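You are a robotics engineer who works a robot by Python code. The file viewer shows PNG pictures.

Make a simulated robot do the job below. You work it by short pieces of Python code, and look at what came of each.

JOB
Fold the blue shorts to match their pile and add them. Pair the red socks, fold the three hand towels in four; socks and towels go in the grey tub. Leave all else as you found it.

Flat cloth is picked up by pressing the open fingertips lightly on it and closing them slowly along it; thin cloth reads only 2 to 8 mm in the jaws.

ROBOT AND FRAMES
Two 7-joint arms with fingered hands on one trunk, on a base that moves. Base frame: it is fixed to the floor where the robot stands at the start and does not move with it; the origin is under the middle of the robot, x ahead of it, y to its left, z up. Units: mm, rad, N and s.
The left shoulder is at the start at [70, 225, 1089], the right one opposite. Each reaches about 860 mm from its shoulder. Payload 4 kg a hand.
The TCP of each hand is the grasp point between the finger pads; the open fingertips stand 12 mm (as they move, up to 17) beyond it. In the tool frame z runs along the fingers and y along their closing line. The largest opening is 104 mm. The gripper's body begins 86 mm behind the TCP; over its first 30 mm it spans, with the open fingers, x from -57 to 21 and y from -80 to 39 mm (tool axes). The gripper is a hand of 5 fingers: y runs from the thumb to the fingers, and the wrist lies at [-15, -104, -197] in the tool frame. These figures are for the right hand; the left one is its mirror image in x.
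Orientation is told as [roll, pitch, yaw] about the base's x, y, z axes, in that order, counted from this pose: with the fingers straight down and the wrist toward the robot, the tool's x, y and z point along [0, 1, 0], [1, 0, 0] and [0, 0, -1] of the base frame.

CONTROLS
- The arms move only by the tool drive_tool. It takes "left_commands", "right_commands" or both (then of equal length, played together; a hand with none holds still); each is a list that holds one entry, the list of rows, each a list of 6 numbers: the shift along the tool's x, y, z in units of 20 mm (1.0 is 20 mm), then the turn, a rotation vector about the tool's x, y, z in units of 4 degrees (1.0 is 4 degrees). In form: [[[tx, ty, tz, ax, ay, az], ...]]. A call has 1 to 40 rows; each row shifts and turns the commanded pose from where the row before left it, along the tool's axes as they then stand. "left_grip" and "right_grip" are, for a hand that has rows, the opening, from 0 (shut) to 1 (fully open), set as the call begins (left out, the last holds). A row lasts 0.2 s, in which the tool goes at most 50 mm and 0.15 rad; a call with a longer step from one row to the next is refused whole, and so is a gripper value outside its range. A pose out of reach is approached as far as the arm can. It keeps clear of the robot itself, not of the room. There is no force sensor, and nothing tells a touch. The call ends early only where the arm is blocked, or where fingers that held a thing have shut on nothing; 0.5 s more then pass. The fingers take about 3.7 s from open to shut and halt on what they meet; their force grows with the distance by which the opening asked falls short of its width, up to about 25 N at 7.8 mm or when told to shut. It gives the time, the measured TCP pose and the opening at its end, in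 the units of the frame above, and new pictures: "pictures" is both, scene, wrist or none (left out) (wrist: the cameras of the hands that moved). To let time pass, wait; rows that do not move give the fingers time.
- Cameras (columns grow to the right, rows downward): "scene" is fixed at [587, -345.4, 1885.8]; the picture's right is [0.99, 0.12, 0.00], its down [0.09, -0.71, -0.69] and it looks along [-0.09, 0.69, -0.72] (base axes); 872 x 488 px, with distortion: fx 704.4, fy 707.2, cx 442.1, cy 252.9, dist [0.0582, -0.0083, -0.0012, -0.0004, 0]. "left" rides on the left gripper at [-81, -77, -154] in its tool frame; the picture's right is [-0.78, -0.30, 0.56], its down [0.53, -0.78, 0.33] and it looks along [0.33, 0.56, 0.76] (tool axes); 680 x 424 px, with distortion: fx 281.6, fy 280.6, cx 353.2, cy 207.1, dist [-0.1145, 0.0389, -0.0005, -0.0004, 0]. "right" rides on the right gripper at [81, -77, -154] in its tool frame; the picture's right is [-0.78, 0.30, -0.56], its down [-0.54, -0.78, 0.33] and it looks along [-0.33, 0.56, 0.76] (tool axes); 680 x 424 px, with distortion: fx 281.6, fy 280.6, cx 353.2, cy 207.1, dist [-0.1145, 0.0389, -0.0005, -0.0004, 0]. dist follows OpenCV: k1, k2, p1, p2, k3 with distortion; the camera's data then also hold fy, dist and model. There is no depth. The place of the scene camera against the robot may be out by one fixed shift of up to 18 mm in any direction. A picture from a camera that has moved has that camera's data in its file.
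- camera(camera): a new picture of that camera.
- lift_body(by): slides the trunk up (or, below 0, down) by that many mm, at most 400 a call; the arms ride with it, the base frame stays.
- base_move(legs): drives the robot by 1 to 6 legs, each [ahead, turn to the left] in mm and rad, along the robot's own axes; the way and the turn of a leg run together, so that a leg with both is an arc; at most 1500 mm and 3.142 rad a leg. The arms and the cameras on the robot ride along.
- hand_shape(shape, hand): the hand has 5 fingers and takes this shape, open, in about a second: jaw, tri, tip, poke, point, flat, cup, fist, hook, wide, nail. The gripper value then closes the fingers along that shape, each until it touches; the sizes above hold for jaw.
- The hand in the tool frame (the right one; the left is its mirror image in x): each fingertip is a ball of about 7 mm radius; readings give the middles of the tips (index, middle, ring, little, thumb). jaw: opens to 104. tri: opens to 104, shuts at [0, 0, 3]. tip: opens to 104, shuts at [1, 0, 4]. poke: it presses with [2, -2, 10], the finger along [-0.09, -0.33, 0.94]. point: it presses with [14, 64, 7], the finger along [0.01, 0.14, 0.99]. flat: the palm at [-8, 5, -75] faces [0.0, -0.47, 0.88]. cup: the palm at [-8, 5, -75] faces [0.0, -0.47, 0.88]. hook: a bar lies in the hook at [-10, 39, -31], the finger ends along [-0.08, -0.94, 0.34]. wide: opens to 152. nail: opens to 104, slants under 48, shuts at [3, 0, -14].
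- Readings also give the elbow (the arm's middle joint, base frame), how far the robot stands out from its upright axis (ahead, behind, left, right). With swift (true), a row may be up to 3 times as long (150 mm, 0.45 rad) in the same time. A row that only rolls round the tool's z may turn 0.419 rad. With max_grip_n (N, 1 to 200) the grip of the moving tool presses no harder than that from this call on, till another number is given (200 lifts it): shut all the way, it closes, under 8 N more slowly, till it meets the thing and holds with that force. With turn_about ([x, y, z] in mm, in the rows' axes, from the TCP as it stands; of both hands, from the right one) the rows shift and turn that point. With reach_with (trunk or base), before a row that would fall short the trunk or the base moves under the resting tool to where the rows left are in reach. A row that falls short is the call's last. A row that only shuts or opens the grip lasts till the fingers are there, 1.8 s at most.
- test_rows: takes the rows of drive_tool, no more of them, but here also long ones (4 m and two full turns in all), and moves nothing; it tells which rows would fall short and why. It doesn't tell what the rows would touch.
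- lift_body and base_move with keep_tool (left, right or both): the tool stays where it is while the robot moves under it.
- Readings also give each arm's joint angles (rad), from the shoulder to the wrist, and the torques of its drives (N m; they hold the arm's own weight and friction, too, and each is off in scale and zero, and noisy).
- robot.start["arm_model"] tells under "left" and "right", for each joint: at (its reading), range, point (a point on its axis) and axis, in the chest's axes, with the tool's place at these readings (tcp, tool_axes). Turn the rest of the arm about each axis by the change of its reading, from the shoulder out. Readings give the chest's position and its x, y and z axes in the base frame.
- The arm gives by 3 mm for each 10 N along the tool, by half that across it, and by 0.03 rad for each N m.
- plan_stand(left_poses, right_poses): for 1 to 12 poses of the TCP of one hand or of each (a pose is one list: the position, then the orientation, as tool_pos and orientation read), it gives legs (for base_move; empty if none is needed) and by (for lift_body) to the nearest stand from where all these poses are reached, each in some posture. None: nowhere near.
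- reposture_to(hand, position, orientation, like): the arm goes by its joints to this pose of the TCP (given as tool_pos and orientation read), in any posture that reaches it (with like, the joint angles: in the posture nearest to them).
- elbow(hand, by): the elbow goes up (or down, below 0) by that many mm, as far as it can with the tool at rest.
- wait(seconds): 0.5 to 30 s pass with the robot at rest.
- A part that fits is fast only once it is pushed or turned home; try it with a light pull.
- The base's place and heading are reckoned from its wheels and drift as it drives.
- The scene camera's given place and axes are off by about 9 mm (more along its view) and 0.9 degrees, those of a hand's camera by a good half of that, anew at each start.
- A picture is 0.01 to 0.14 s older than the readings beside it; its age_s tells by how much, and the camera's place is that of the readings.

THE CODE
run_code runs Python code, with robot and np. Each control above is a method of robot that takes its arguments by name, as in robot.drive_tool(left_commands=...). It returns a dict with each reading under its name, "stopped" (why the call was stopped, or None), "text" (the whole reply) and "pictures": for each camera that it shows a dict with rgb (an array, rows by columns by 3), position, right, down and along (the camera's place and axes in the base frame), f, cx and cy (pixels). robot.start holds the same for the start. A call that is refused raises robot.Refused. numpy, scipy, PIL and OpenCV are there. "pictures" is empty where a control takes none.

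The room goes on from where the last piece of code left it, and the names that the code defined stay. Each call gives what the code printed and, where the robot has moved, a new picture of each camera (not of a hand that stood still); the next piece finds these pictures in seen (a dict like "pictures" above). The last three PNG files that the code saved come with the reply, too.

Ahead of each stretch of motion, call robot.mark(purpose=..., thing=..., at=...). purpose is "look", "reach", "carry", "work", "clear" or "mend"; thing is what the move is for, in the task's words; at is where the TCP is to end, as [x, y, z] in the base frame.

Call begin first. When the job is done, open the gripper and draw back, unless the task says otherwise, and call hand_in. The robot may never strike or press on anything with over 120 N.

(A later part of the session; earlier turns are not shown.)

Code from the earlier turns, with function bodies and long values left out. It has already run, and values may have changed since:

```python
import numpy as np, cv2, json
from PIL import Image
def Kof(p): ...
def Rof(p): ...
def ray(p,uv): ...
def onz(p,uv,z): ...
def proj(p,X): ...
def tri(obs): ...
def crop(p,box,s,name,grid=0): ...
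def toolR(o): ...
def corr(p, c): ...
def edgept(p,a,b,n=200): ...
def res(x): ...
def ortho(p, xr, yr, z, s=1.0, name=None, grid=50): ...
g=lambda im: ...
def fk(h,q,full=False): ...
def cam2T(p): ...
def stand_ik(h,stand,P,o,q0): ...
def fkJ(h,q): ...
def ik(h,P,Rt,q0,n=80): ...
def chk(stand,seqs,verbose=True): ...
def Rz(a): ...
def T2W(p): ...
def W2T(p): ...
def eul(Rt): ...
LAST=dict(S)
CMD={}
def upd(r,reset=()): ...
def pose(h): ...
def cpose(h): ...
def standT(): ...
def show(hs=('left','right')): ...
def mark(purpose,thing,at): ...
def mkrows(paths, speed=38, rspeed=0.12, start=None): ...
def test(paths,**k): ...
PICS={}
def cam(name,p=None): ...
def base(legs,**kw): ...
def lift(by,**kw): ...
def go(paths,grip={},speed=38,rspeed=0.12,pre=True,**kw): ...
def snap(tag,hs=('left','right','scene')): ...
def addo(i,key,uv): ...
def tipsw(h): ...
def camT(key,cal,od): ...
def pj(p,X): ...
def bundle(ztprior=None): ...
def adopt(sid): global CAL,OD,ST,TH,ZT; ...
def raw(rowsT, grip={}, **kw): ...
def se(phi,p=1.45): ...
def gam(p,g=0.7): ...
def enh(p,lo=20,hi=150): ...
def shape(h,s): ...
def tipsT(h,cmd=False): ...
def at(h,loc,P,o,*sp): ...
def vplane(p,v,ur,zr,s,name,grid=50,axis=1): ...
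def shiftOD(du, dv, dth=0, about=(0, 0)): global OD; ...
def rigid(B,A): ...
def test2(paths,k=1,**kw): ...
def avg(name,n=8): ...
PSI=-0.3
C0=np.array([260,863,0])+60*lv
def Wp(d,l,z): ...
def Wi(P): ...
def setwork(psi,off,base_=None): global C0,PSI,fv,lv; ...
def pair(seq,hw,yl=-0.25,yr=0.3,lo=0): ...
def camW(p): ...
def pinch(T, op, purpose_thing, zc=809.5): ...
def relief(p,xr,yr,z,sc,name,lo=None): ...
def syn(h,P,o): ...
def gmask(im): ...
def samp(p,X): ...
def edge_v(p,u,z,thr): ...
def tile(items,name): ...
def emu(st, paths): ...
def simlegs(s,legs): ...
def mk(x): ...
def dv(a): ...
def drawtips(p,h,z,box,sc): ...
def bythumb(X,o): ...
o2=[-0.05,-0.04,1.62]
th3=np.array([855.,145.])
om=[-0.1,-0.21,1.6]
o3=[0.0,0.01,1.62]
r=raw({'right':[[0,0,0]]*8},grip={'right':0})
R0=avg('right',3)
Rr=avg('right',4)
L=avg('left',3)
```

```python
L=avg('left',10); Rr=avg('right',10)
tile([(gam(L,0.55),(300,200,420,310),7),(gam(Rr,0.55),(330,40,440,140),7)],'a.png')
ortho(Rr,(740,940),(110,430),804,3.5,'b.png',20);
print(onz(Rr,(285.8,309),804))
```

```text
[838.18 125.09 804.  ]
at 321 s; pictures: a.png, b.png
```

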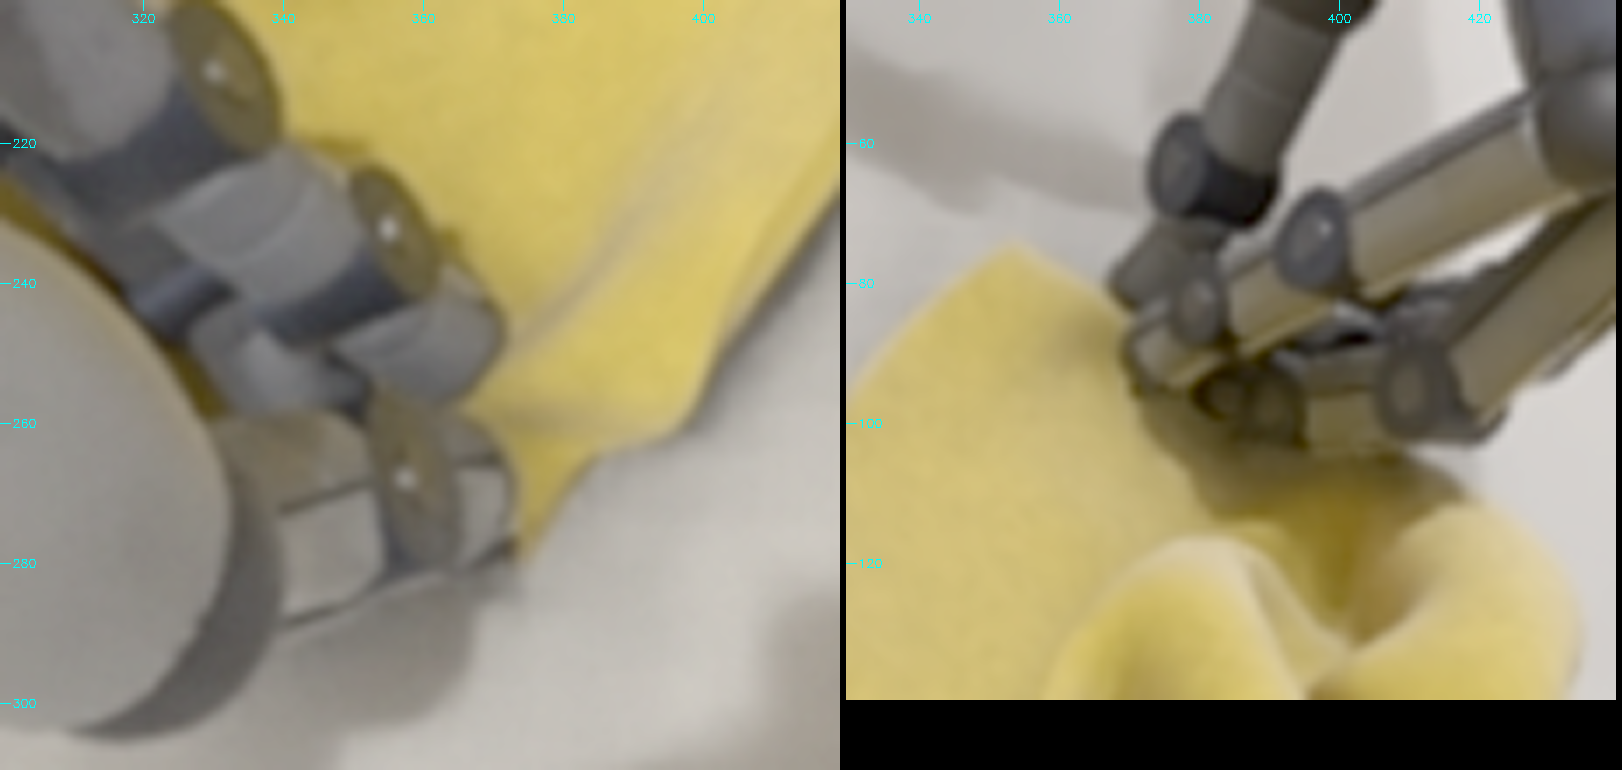

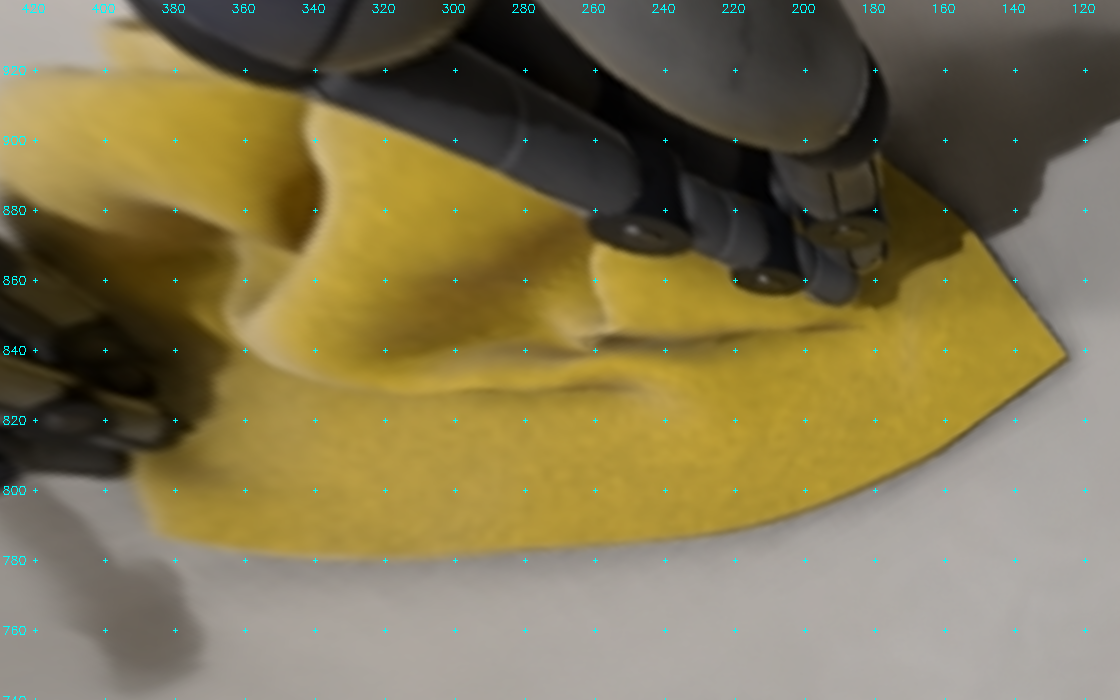

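```python
c=onz(Rr,(285.8,309),804)[:2]
oR=[0,-0.03,1.22]; gR=c+2.5*dv(1.43)[:2]+27.5*dv(1.22)[:2]; print(gR)
mark('mend','yellow hand towel',(*gR,810))
go({'right':[((853,165,842),[0,-0.01,1.45],5),((*gR,836),oR,4),((*gR,830),oR,3)]},grip={'right':40},rspeed=0.08)
Rr=avg('right',4); print(tipsT('right').round(1),LAST['right_opening'])
Image.fromarray(drawtips(gam(Rr,0.8),'right',804,(260,160,420,340),5)).save('a.png')
```

```text
[847.99 153.39]
[[850.4 180.  824.8]
 [867.  174.7 824.5]
 [882.9 167.8 827.5]
 [896.5 165.3 840.1]
 [838.2 127.1 823.4]] 40.2
at 323 s; pictures: scene, right, a.png
```

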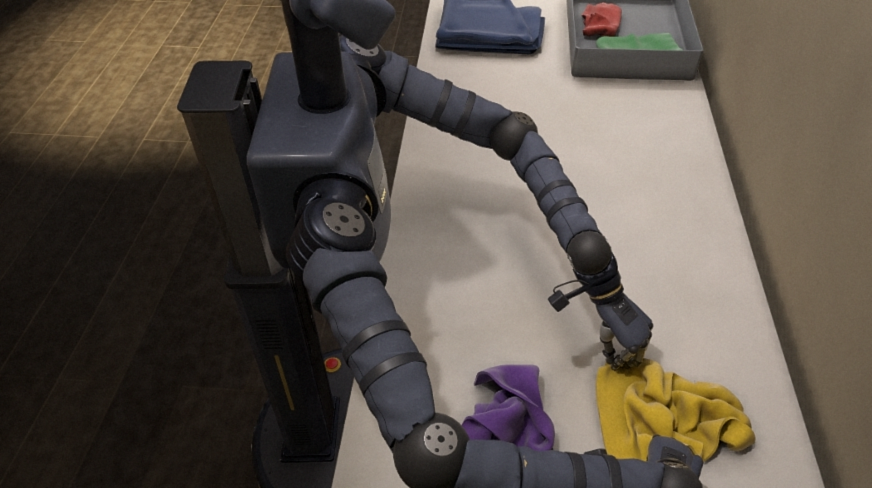

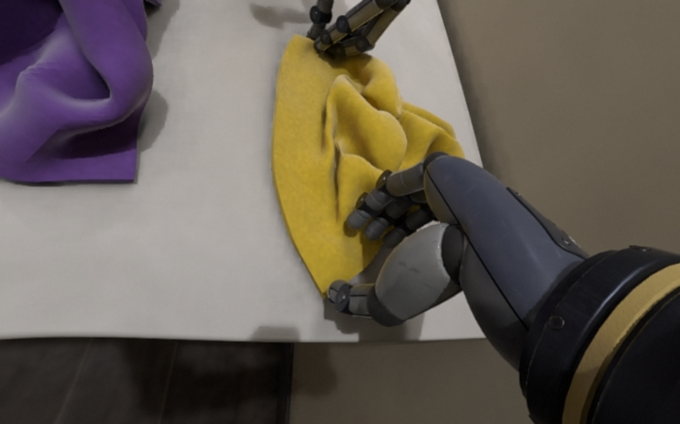

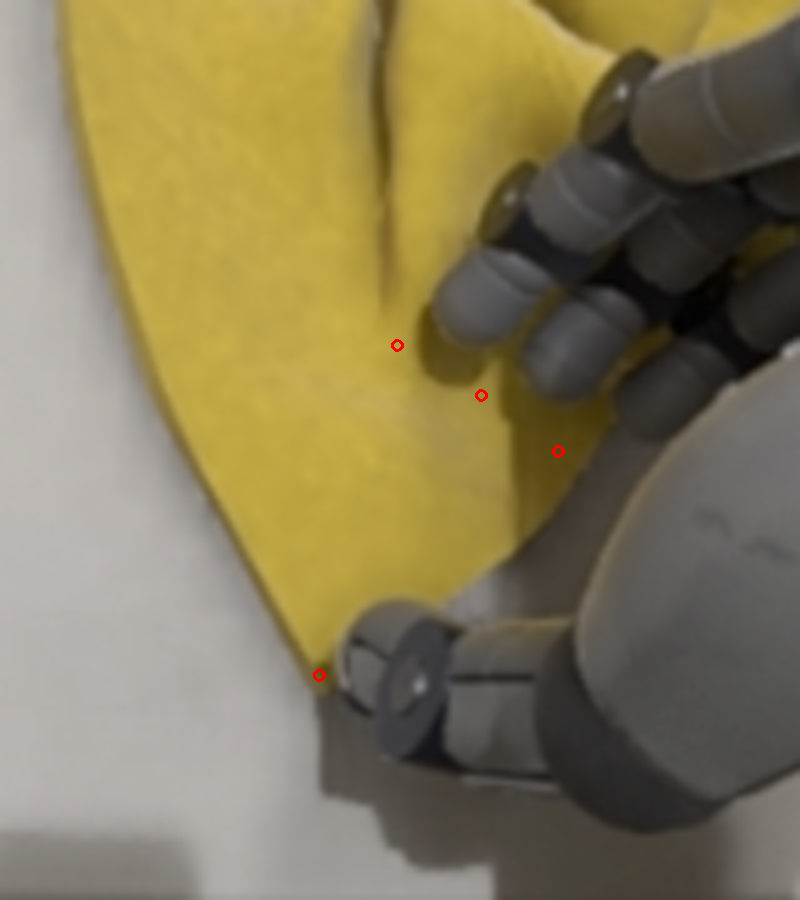

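```python
go({'right':[((*gR,810),oR,6)]})
print(pose('right'),tipsT('right').round(1),LAST['right_fingertips'])
mark('work','yellow hand towel',(*gR,810))
r=robot.drive_tool(right_commands=[[[0]*6]*8],right_grip=0); upd(r,('right',) if r['stopped'] else ()); print(r['stopped'])
print(pose('right'),tipsT('right').round(1),LAST['right_fingertips'],LAST['right_opening'])
Rr=avg('right',3); L=avg('left',3); tile([(gam(Rr,0.65),(280,180,420,320),6),(gam(L,0.7),(330,0,480,110),5)],'a.png')
```

```text
(array([848.05, 153.69, 814.6 ]), array([-0.  , -0.03,  1.22])) [[851.2 181.  811.9]
 [867.8 175.7 811.6]
 [883.7 168.8 814.7]
 [897.3 166.3 827.4]
 [838.9 128.2 810.6]] [[6.4, 26.7, 3.4], [-11.0, 27.4, 3.8], [-28.3, 26.4, 0.7], [-42.0, 29.0, -11.8], [-0.1, -27.2, 3.3]]
None
(array([849.48, 154.32, 814.6 ]), array([-0.  , -0.03,  1.22])) [[844.1 159.7 810.4]
 [861.9 153.  810.4]
 [876.  144.5 814. ]
 [889.2 141.1 827.3]
 [845.4 145.5 811.8]] [[6.9, 3.1, 4.3], [-12.1, 2.9, 4.3], [-28.3, -0.1, 0.7], [-41.9, 1.7, -12.5], [0.8, -9.8, 2.5]] 0.0
at 328 s; pictures: scene, right, a.png
```

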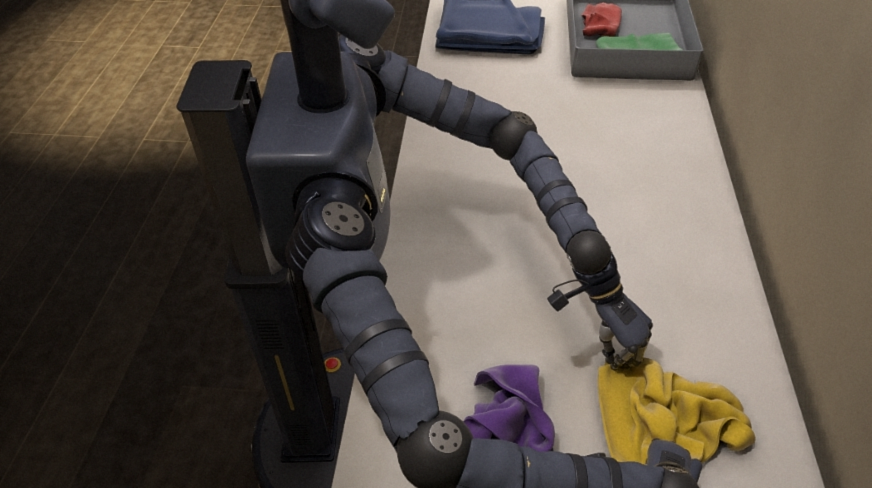

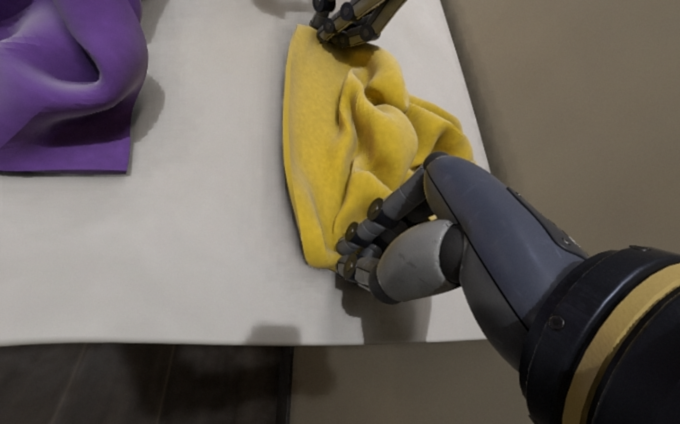

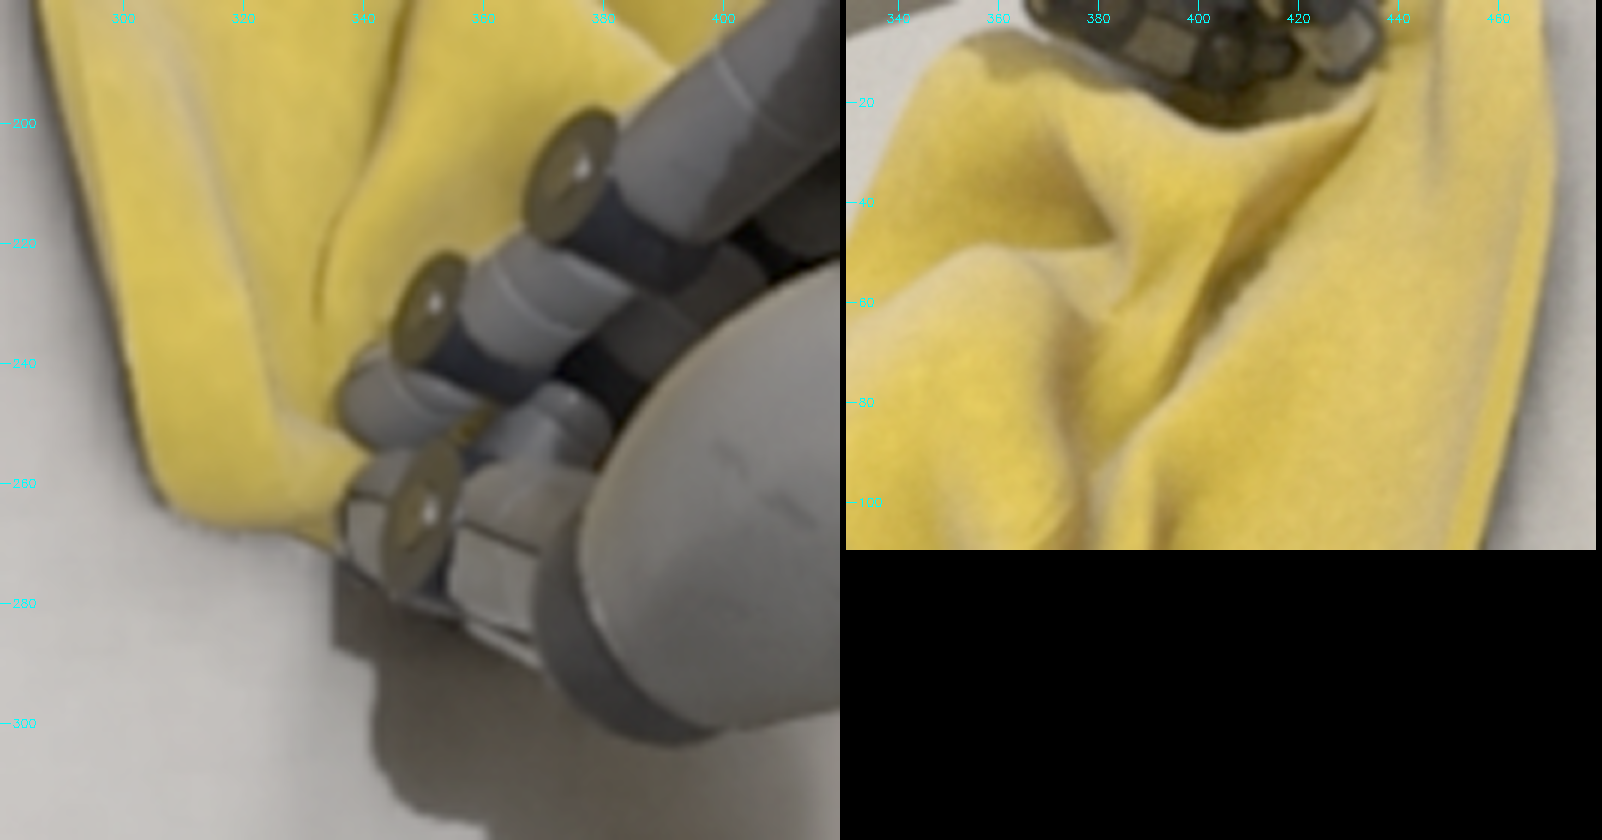

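```python
setwork(standT()[2],100); print(PSI,C0)
mark('work','yellow hand towel',(860,200,885))
go({'left':[((817,386,835),[0,0,-0.72],8),((820,415,885),[0,-0.05,-0.66],16)],'right':[((849,155,835),[0,-0.03,1.2],8),((852,185,885),[0,-0.05,1.1],16)]})
show(); print(LAST['left_fingertips'],LAST['right_fingertips'])
```

```text
0.08857507853277408 [256.77 629.13   0.  ]
left at [820.1 415.1 890.2] [-0.   -0.05 -0.66] cmd [820. 415. 885.] open 0.0 q [ 1.24  0.06 -1.42  1.44  0.82 -1.09  0.68] elbow [ 626.  786. 1062.]
right at [851.4 184.6 882.2] [ 0.01 -0.05  1.1 ] cmd [852. 185. 885.] open 0.0 q [ 1.19  1.2  -1.32  1.35  2.07 -1.04 -1.08] elbow [ 512.   23. 1118.]
stand [ 265.61  529.52    0.09 1164.8 ] t 330.3 stopped None
[[-5.9, 2.2, 3.8], [9.3, 4.6, 3.1], [27.6, -1.1, 0.1], [42.2, 1.9, -11.6], [0.1, -10.8, 4.6]] [[7.1, 0.2, 3.8], [-12.2, 2.6, 5.3], [-28.3, -0.1, 0.7], [-41.9, 1.7, -12.5], [1.2, -5.5, 1.9]]
at 330 s; pictures: scene, right, left
```

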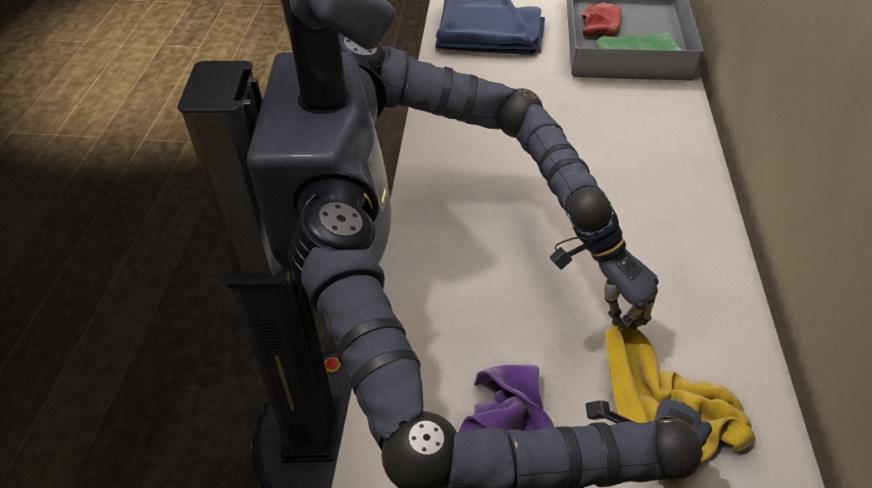

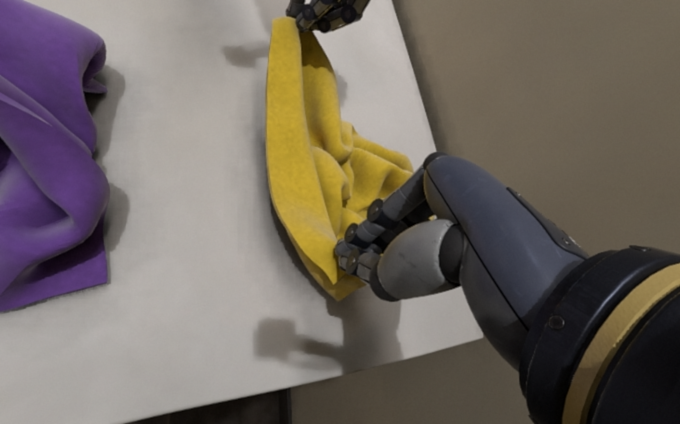

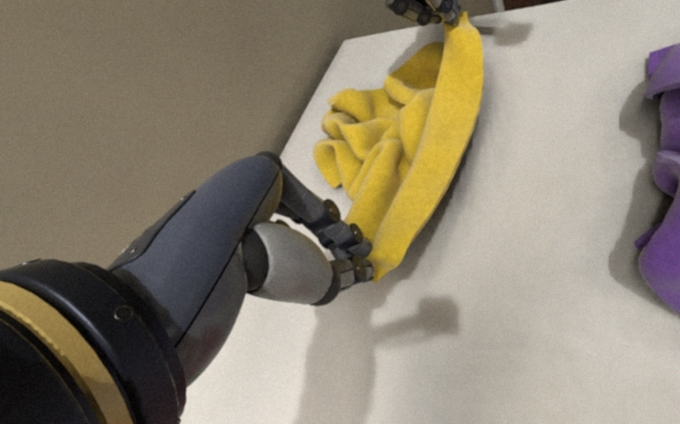

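```python
print(Wi(pose('left')[0]),Wi(pose('right')[0]))
def pr(seq):
    # d,l,z,pitch,speed,yl,yr
    return {'left':[(Wp(d,l+117,z),[0,p,PSI+yl],sp) for d,l,z,p,sp,yl,yr in seq],'right':[(Wp(d,l-117,z),[0,p,PSI+yr],sp) for d,l,z,p,sp,yl,yr in seq]}
up=[(620,-270,1060,-.25,28,-.6,.7),(690,-120,1220,-.45,28,-.5,.5),(760,0,1260,-.55,25,-.42,.38)]
lay=[(740,0,1190,-.5,25,-.42,.38),(540,0,1010,-.35,30,-.42,.38),(370,0,855,-.2,25,-.4,.35),(322,0,817,-.12,14,-.35,.3)]
test2(pr(up)); test2(pr(up+lay))
s=standT(); test2(emu((s[0],s[1],s[2],1280),pr(up+lay)))
```

```text
[ 542.2  -263.02  890.2 ] [ 552.99 -495.43  882.2 ]
23 rows: every row is in reach
49 rows: left hand would fall short: row 36, 37, 38, 39, 40 (row 36: joint 4 at its end (1 is at the shoulder); short by 10.0 mm and 0.0 rad; the last pose is in reach with the trunk moved by 50.0 mm; with reach_with the robot looks for a place from which the rows are in reach)
46 rows: every row is in reach
at 331 s; pictures: scene
```

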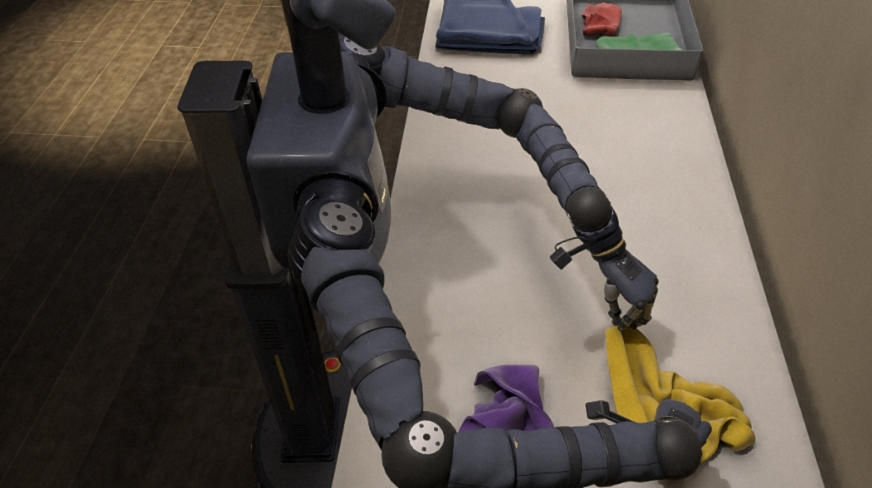

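```python
mark('work','yellow hand towel',Wp(760,-117,1275))
lift(115)
up=[(630,-270,1130,-.25,28,-.6,.7),(690,-130,1255,-.45,28,-.5,.5),(755,0,1275,-.5,22,-.42,.38)]
go(pr(up)); show(); print(LAST['left_fingertips'],LAST['right_fingertips'])
```

```text
left at [ 996.   812.9 1275.1] [-0.   -0.51 -0.33] cmd [ 998.5  812.5 1275. ] open 0.0 q [ 1.49  0.7  -1.02  1.26  1.26 -0.87  0.09] elbow [ 557.  981. 1267.]
right at [1018.9  580.6 1275.4] [-0.01 -0.5   0.47] cmd [1019.2  579.4 1275. ] open 0.0 q [ 1.72  0.35 -1.44  1.23  0.98 -0.82  0.72] elbow [ 674.  244. 1330.]
stand [ 265.61  529.52    0.09 1279.  ] t 338.6 stopped None
[[-5.9, 2.2, 3.8], [8.9, 5.2, 5.4], [27.6, -1.1, 0.1], [42.2, 1.9, -11.6], [-0.6, -9.9, 3.7]] [[8.3, 2.1, 4.2], [-8.9, 5.6, 6.2], [-28.3, -0.1, 0.7], [-41.9, 1.7, -12.5], [2.9, -5.7, 1.8]]
at 339 s; pictures: scene, right, left
```

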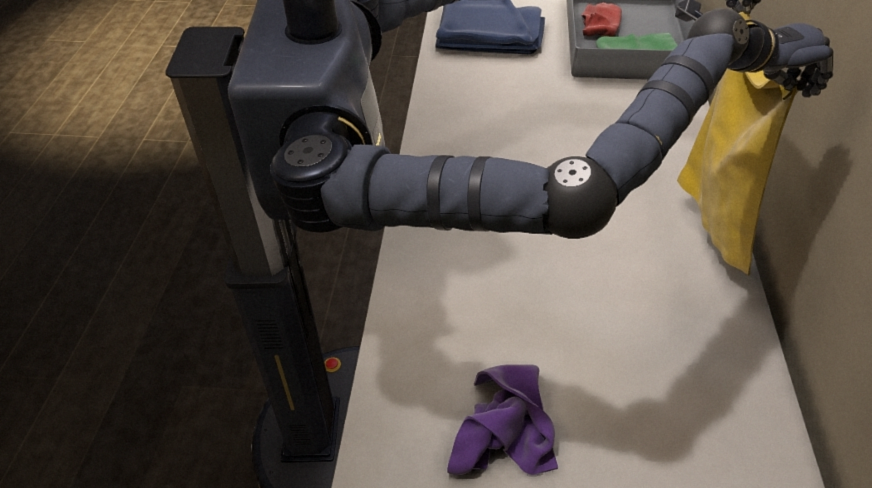

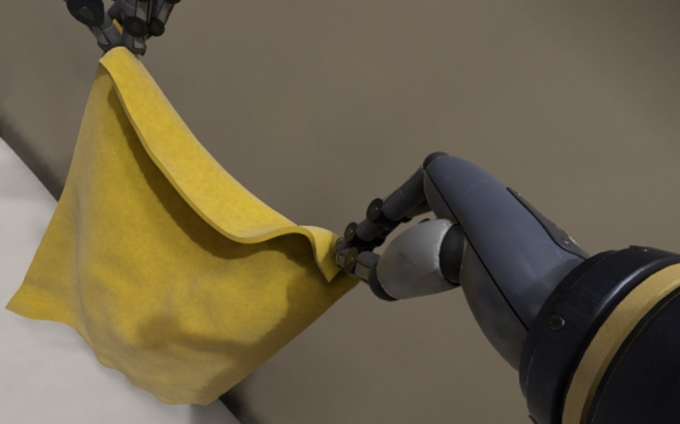

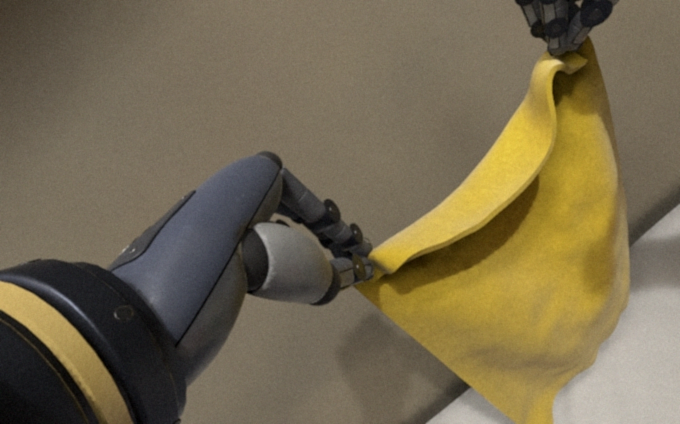

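```python
L=avg('left',4); Rr=avg('right',4); S4=avg('scene',4); PICS['y4']={'left':L,'right':Rr,'scene':S4}
crop(gam(Rr,0.8),(0,20,400,424),3,'a.png',20); crop(gam(L,0.8),(330,20,680,424),3,'b.png',20); crop(gam(S4,0.8),(660,0,860,290),4,'c.png',20)
```

```text
at 341 s; pictures: a.png, b.png, c.png
```

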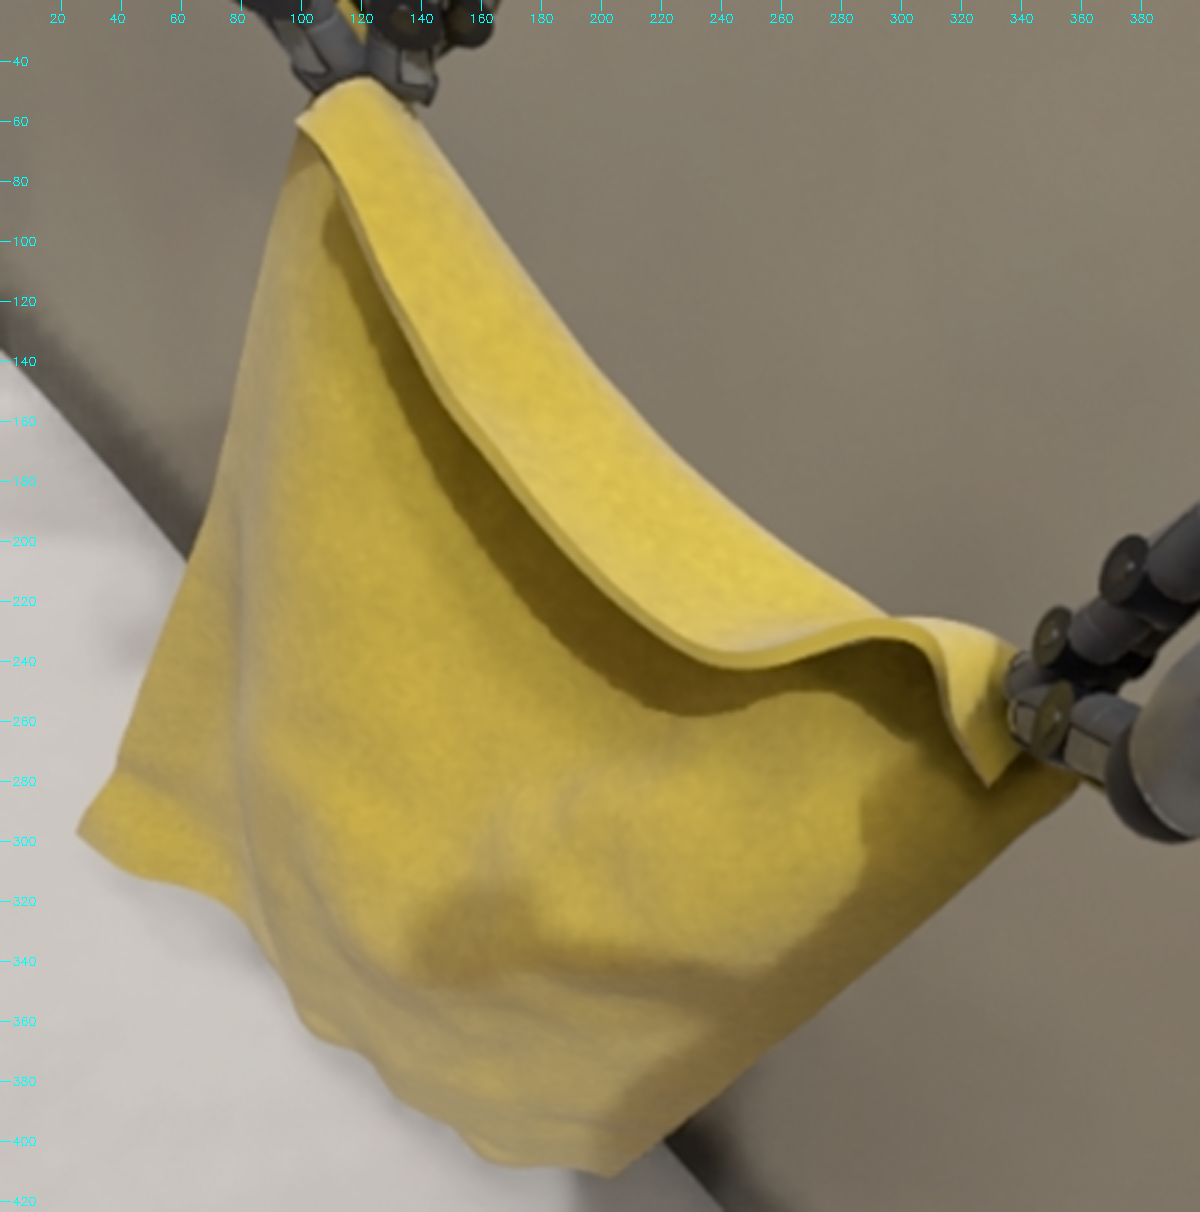

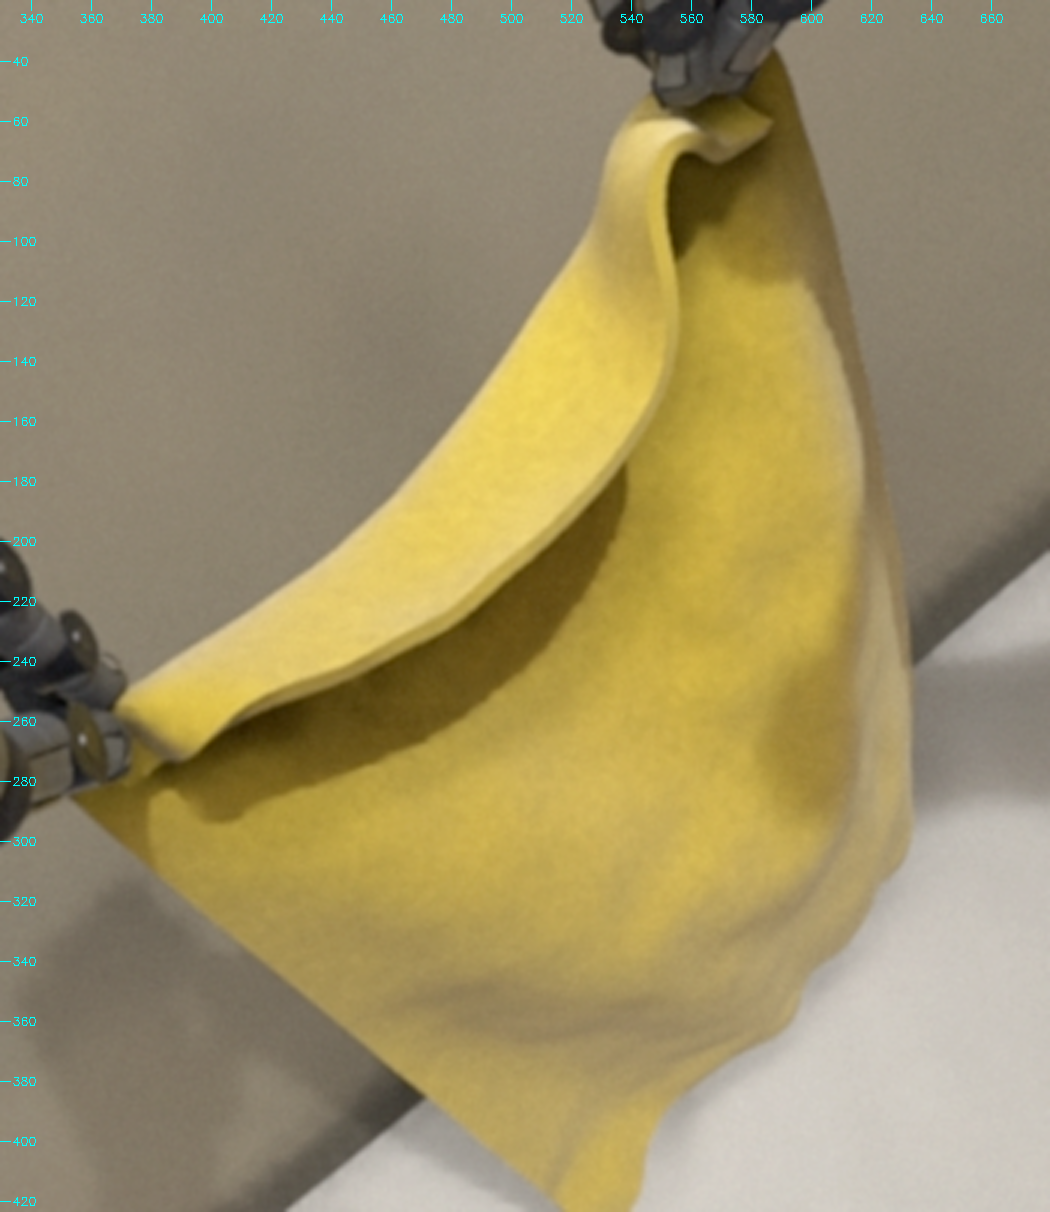

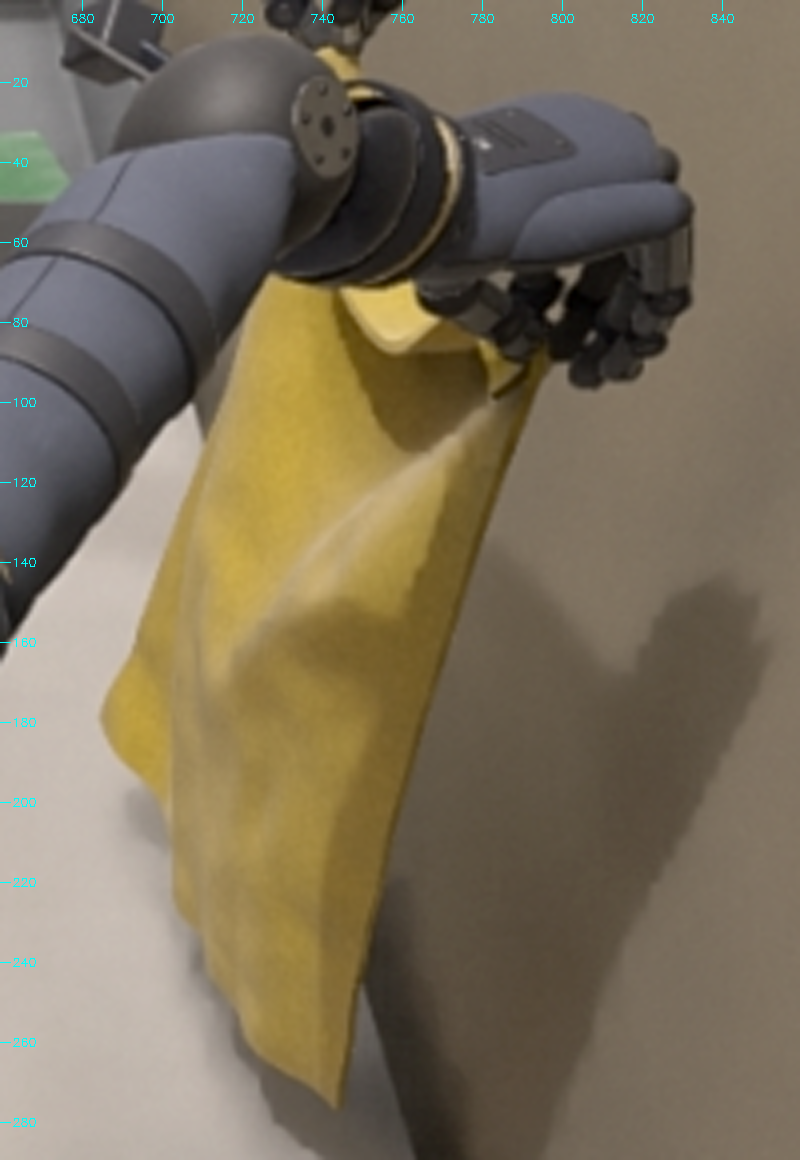

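```python
for nm,ob in dict(BL=[(Rr,(25.5,296.5)),(S4,(684.5,179))],BR=[(Rr,(202.5,411.5)),(S4,(744,276.5))],TR=[(Rr,(329,281)),(L,(586,60)),(S4,(783,99))],flapL=[(Rr,(98,60)),(L,(390,273))]).items():
    X,e=tri(ob); print(nm,Wi(X).round(),np.round(e,1))
print(Wi(pose('left')[0]),Wi(pose('right')[0]))
```

```text
BL [756. 143. 868.] [0.9 0.9]
BR [ 796. -145.  873.] [0.2 0.2]
TR [ 750. -118. 1248.] [0.4 1.  0.6]
flapL [ 736.  109. 1256.] [0.5 0.5]
[ 752.56  117.68 1275.1 ] [ 754.83 -115.79 1275.4 ]
at 341 s; pictures: none, as the robot has not moved
```

```python
def pr(seq):
    return {'left':[(Wp(d,l+hw,z),[0,p,PSI+yl],sp) for d,l,z,p,sp,yl,yr,hw in seq],'right':[(Wp(d,l-hw,z),[0,p,PSI+yr],sp) for d,l,z,p,sp,yl,yr,hw in seq]}
lay=[(757,0,1235,-.5,22,-.42,.38,118),(735,0,1188,-.5,22,-.42,.38,119),(540,0,1010,-.38,30,-.42,.38,120),(350,0,852,-.25,25,-.4,.35,120)]
mark('work','yellow hand towel',Wp(322,-120,817))
go(pr(lay)); show()
L=avg('left',3); Rr=avg('right',3); S4=avg('scene',3)
ortho(camW(S4),(240,800),(-220,220),804,1.8,'a.png',50);
```

```text
left at [594.2 777.8 850.3] [-0.   -0.25 -0.31] cmd [594.8 779.6 852. ] open 0.0 q [ 0.02  1.24 -1.02  2.26 -0.4  -0.64  1.38] elbow [ 298. 1066. 1157.]
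right at [616.9 542.4 851.8] [-0.   -0.26  0.43] cmd [616.  540.6 852. ] open 0.0 q [ 0.78  0.56 -1.86  2.18 -0.3  -1.4   1.58] elbow [ 568.  171. 1069.]
stand [ 265.61  529.52    0.09 1279.5 ] t 346.7 stopped None
at 347 s; pictures: scene, right, left, a.png
```

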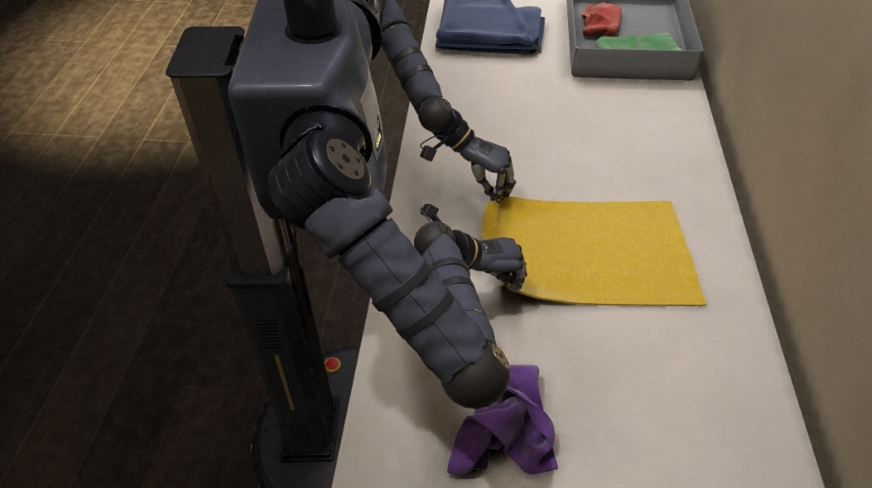

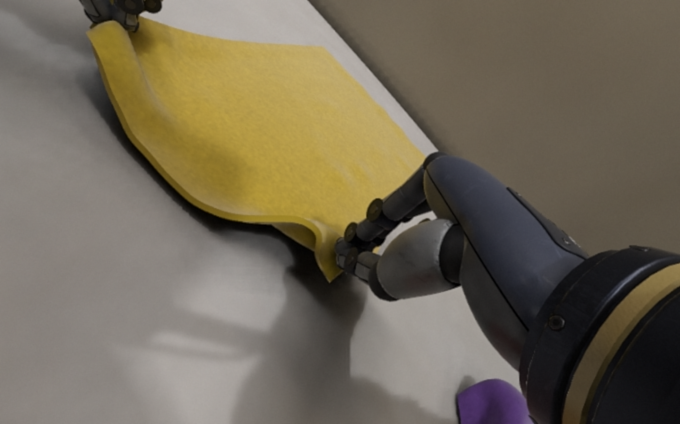

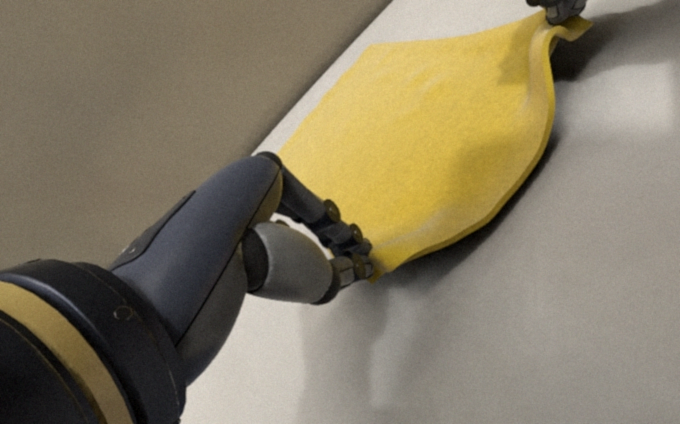

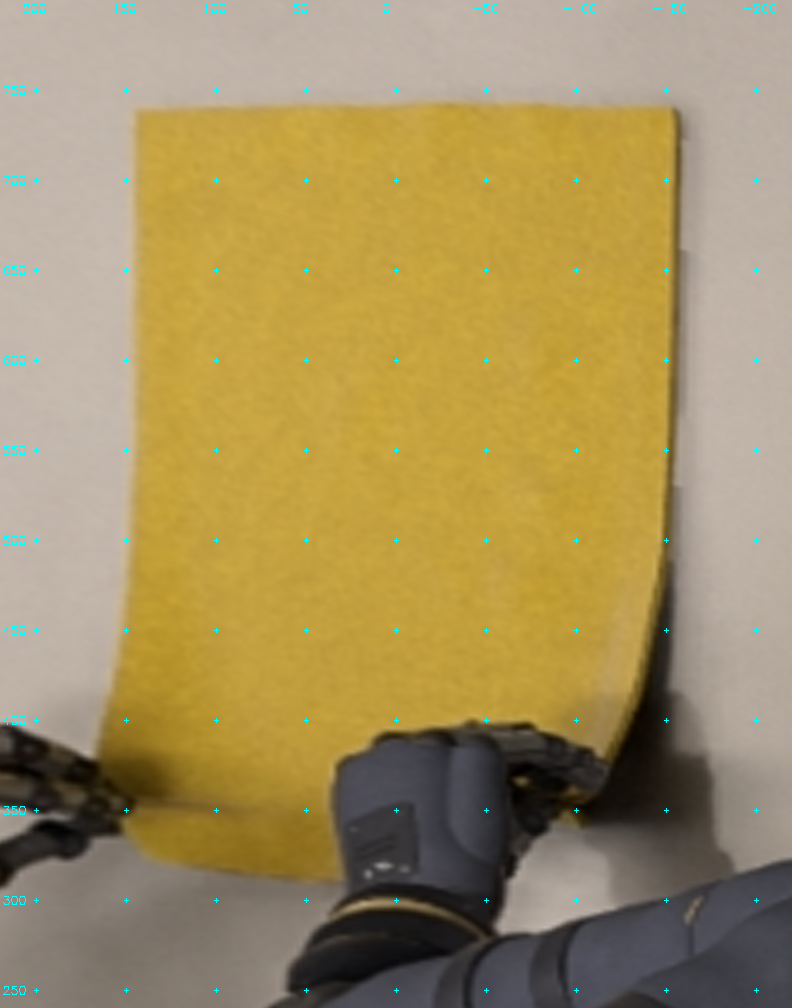

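```python
go(pr([(338,-3,836,-.1,8,-.5,.45,123),(335,-3,816,-.03,7,-.55,.5,124)]),rspeed=0.08)
Rr=avg('right',2); L=avg('left',2); tile([(gam(L,0.7),(300,180,460,330),4),(gam(Rr,0.7),(240,180,400,330),4)],'a.png')
mark('clear','yellow hand towel',Wp(325,-135,850))
dl=-dv(PSI-0.75); dr=-dv(PSI+0.7)
raw({'left':[dl*2.2]*4+[dl*1.5+[0,0,4],dl*1+[0,0,10],[0,0,16]],'right':[dr*2.2]*4+[dr*1.5+[0,0,4],dr*1+[0,0,10],[0,0,16]]},grip={'left':34,'right':34})
show(); S4=avg('scene',3); L=avg('left',3); Rr=avg('right',3)
ortho(camW(S4),(240,800),(-220,220),804,1.8,'b.png',50);
```

```text
left at [569.9 784.8 844.8] [ 0.   -0.04 -0.46] cmd [570.8 786.2 846. ] open 32.9 q [ 0.25  1.3  -1.17  2.28  0.1  -0.62  0.96] elbow [ 317. 1074. 1180.]
right at [594.3 525.7 845.4] [-0.   -0.03  0.58] cmd [593.7 524.2 846. ] open 35.4 q [ 0.88  0.62 -1.86  2.22  0.01 -1.28  1.42] elbow [ 582.  156. 1097.]
stand [ 265.61  529.52    0.09 1279.8 ] t 350.5 stopped None
at 351 s; pictures: scene, right, left, a.png, b.png
```

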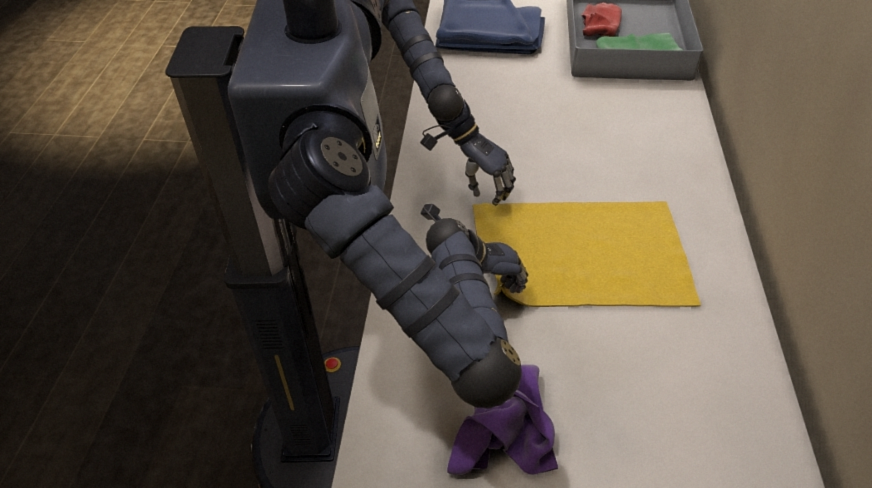

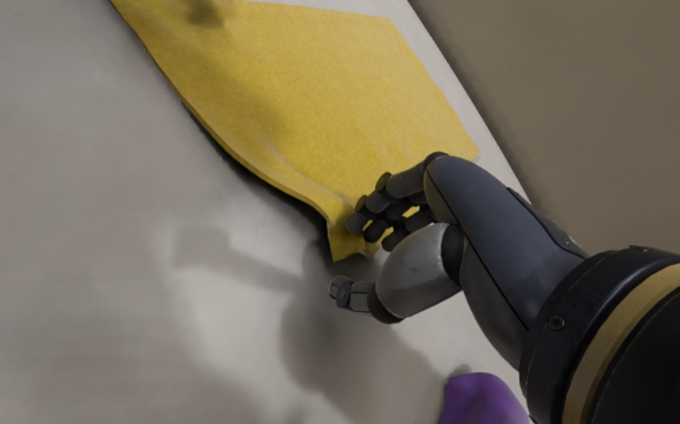

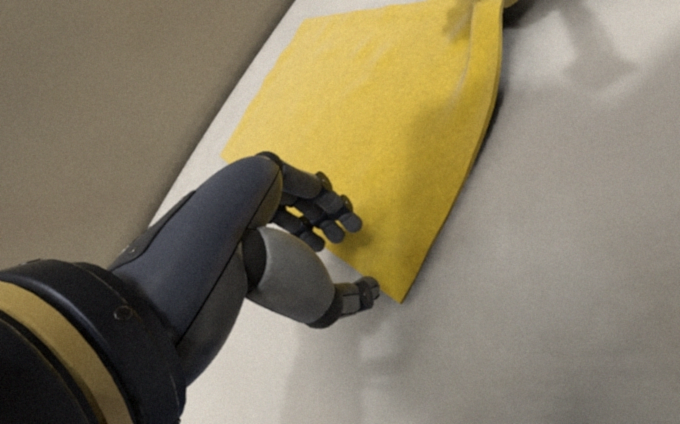

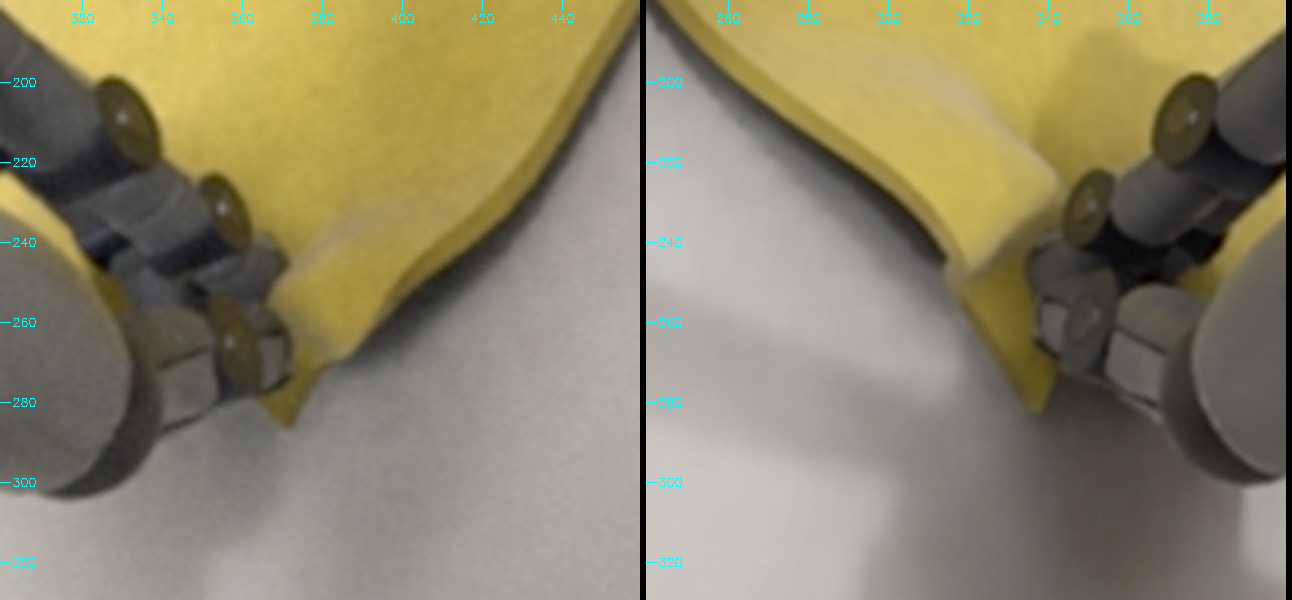

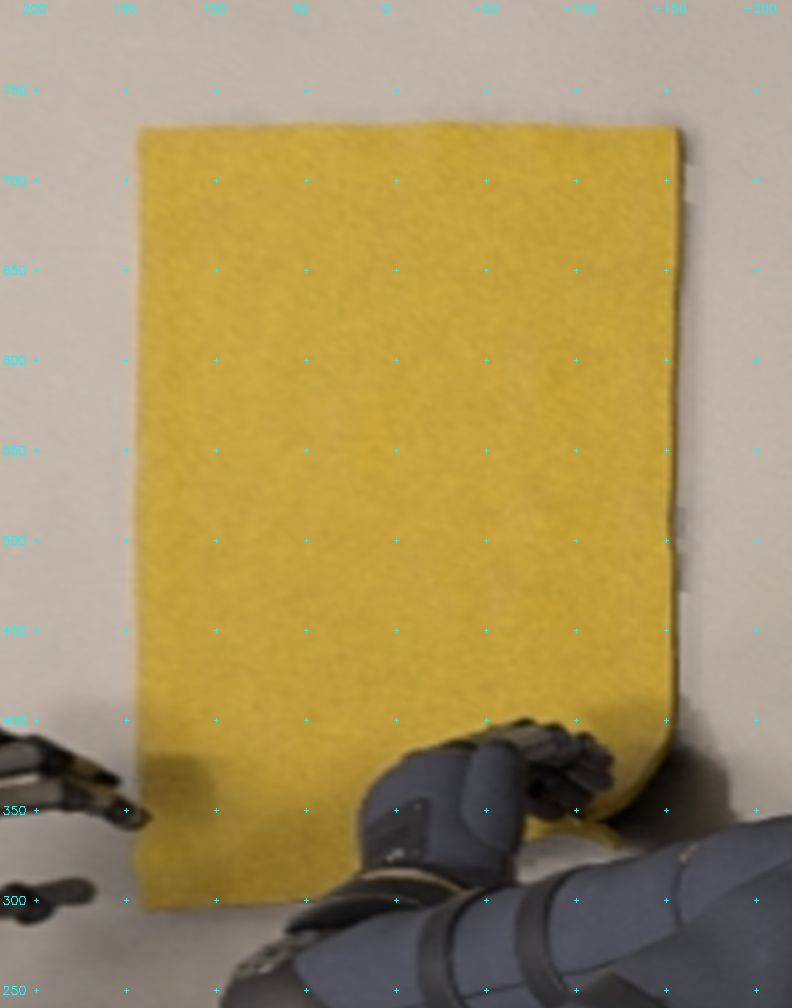

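```python
Rr=avg('right',8); L=avg('left',6); S4=avg('scene',6)
tile([(gam(Rr,0.6),(290,170,440,300),6),(gam(L,0.6),(430,0,560,70),5)],'a.png'); crop(gam(S4,0.6),(470,230,560,320),9,'b.png',10)
print(LAST['right_fingertips'])
```

```text
[[5.0, 24.2, 3.4], [-10.9, 23.9, 4.5], [-26.9, 24.0, 0.5], [-42.5, 26.3, -12.6], [-0.4, -25.0, 3.6]]
at 351 s; pictures: a.png, b.png
```

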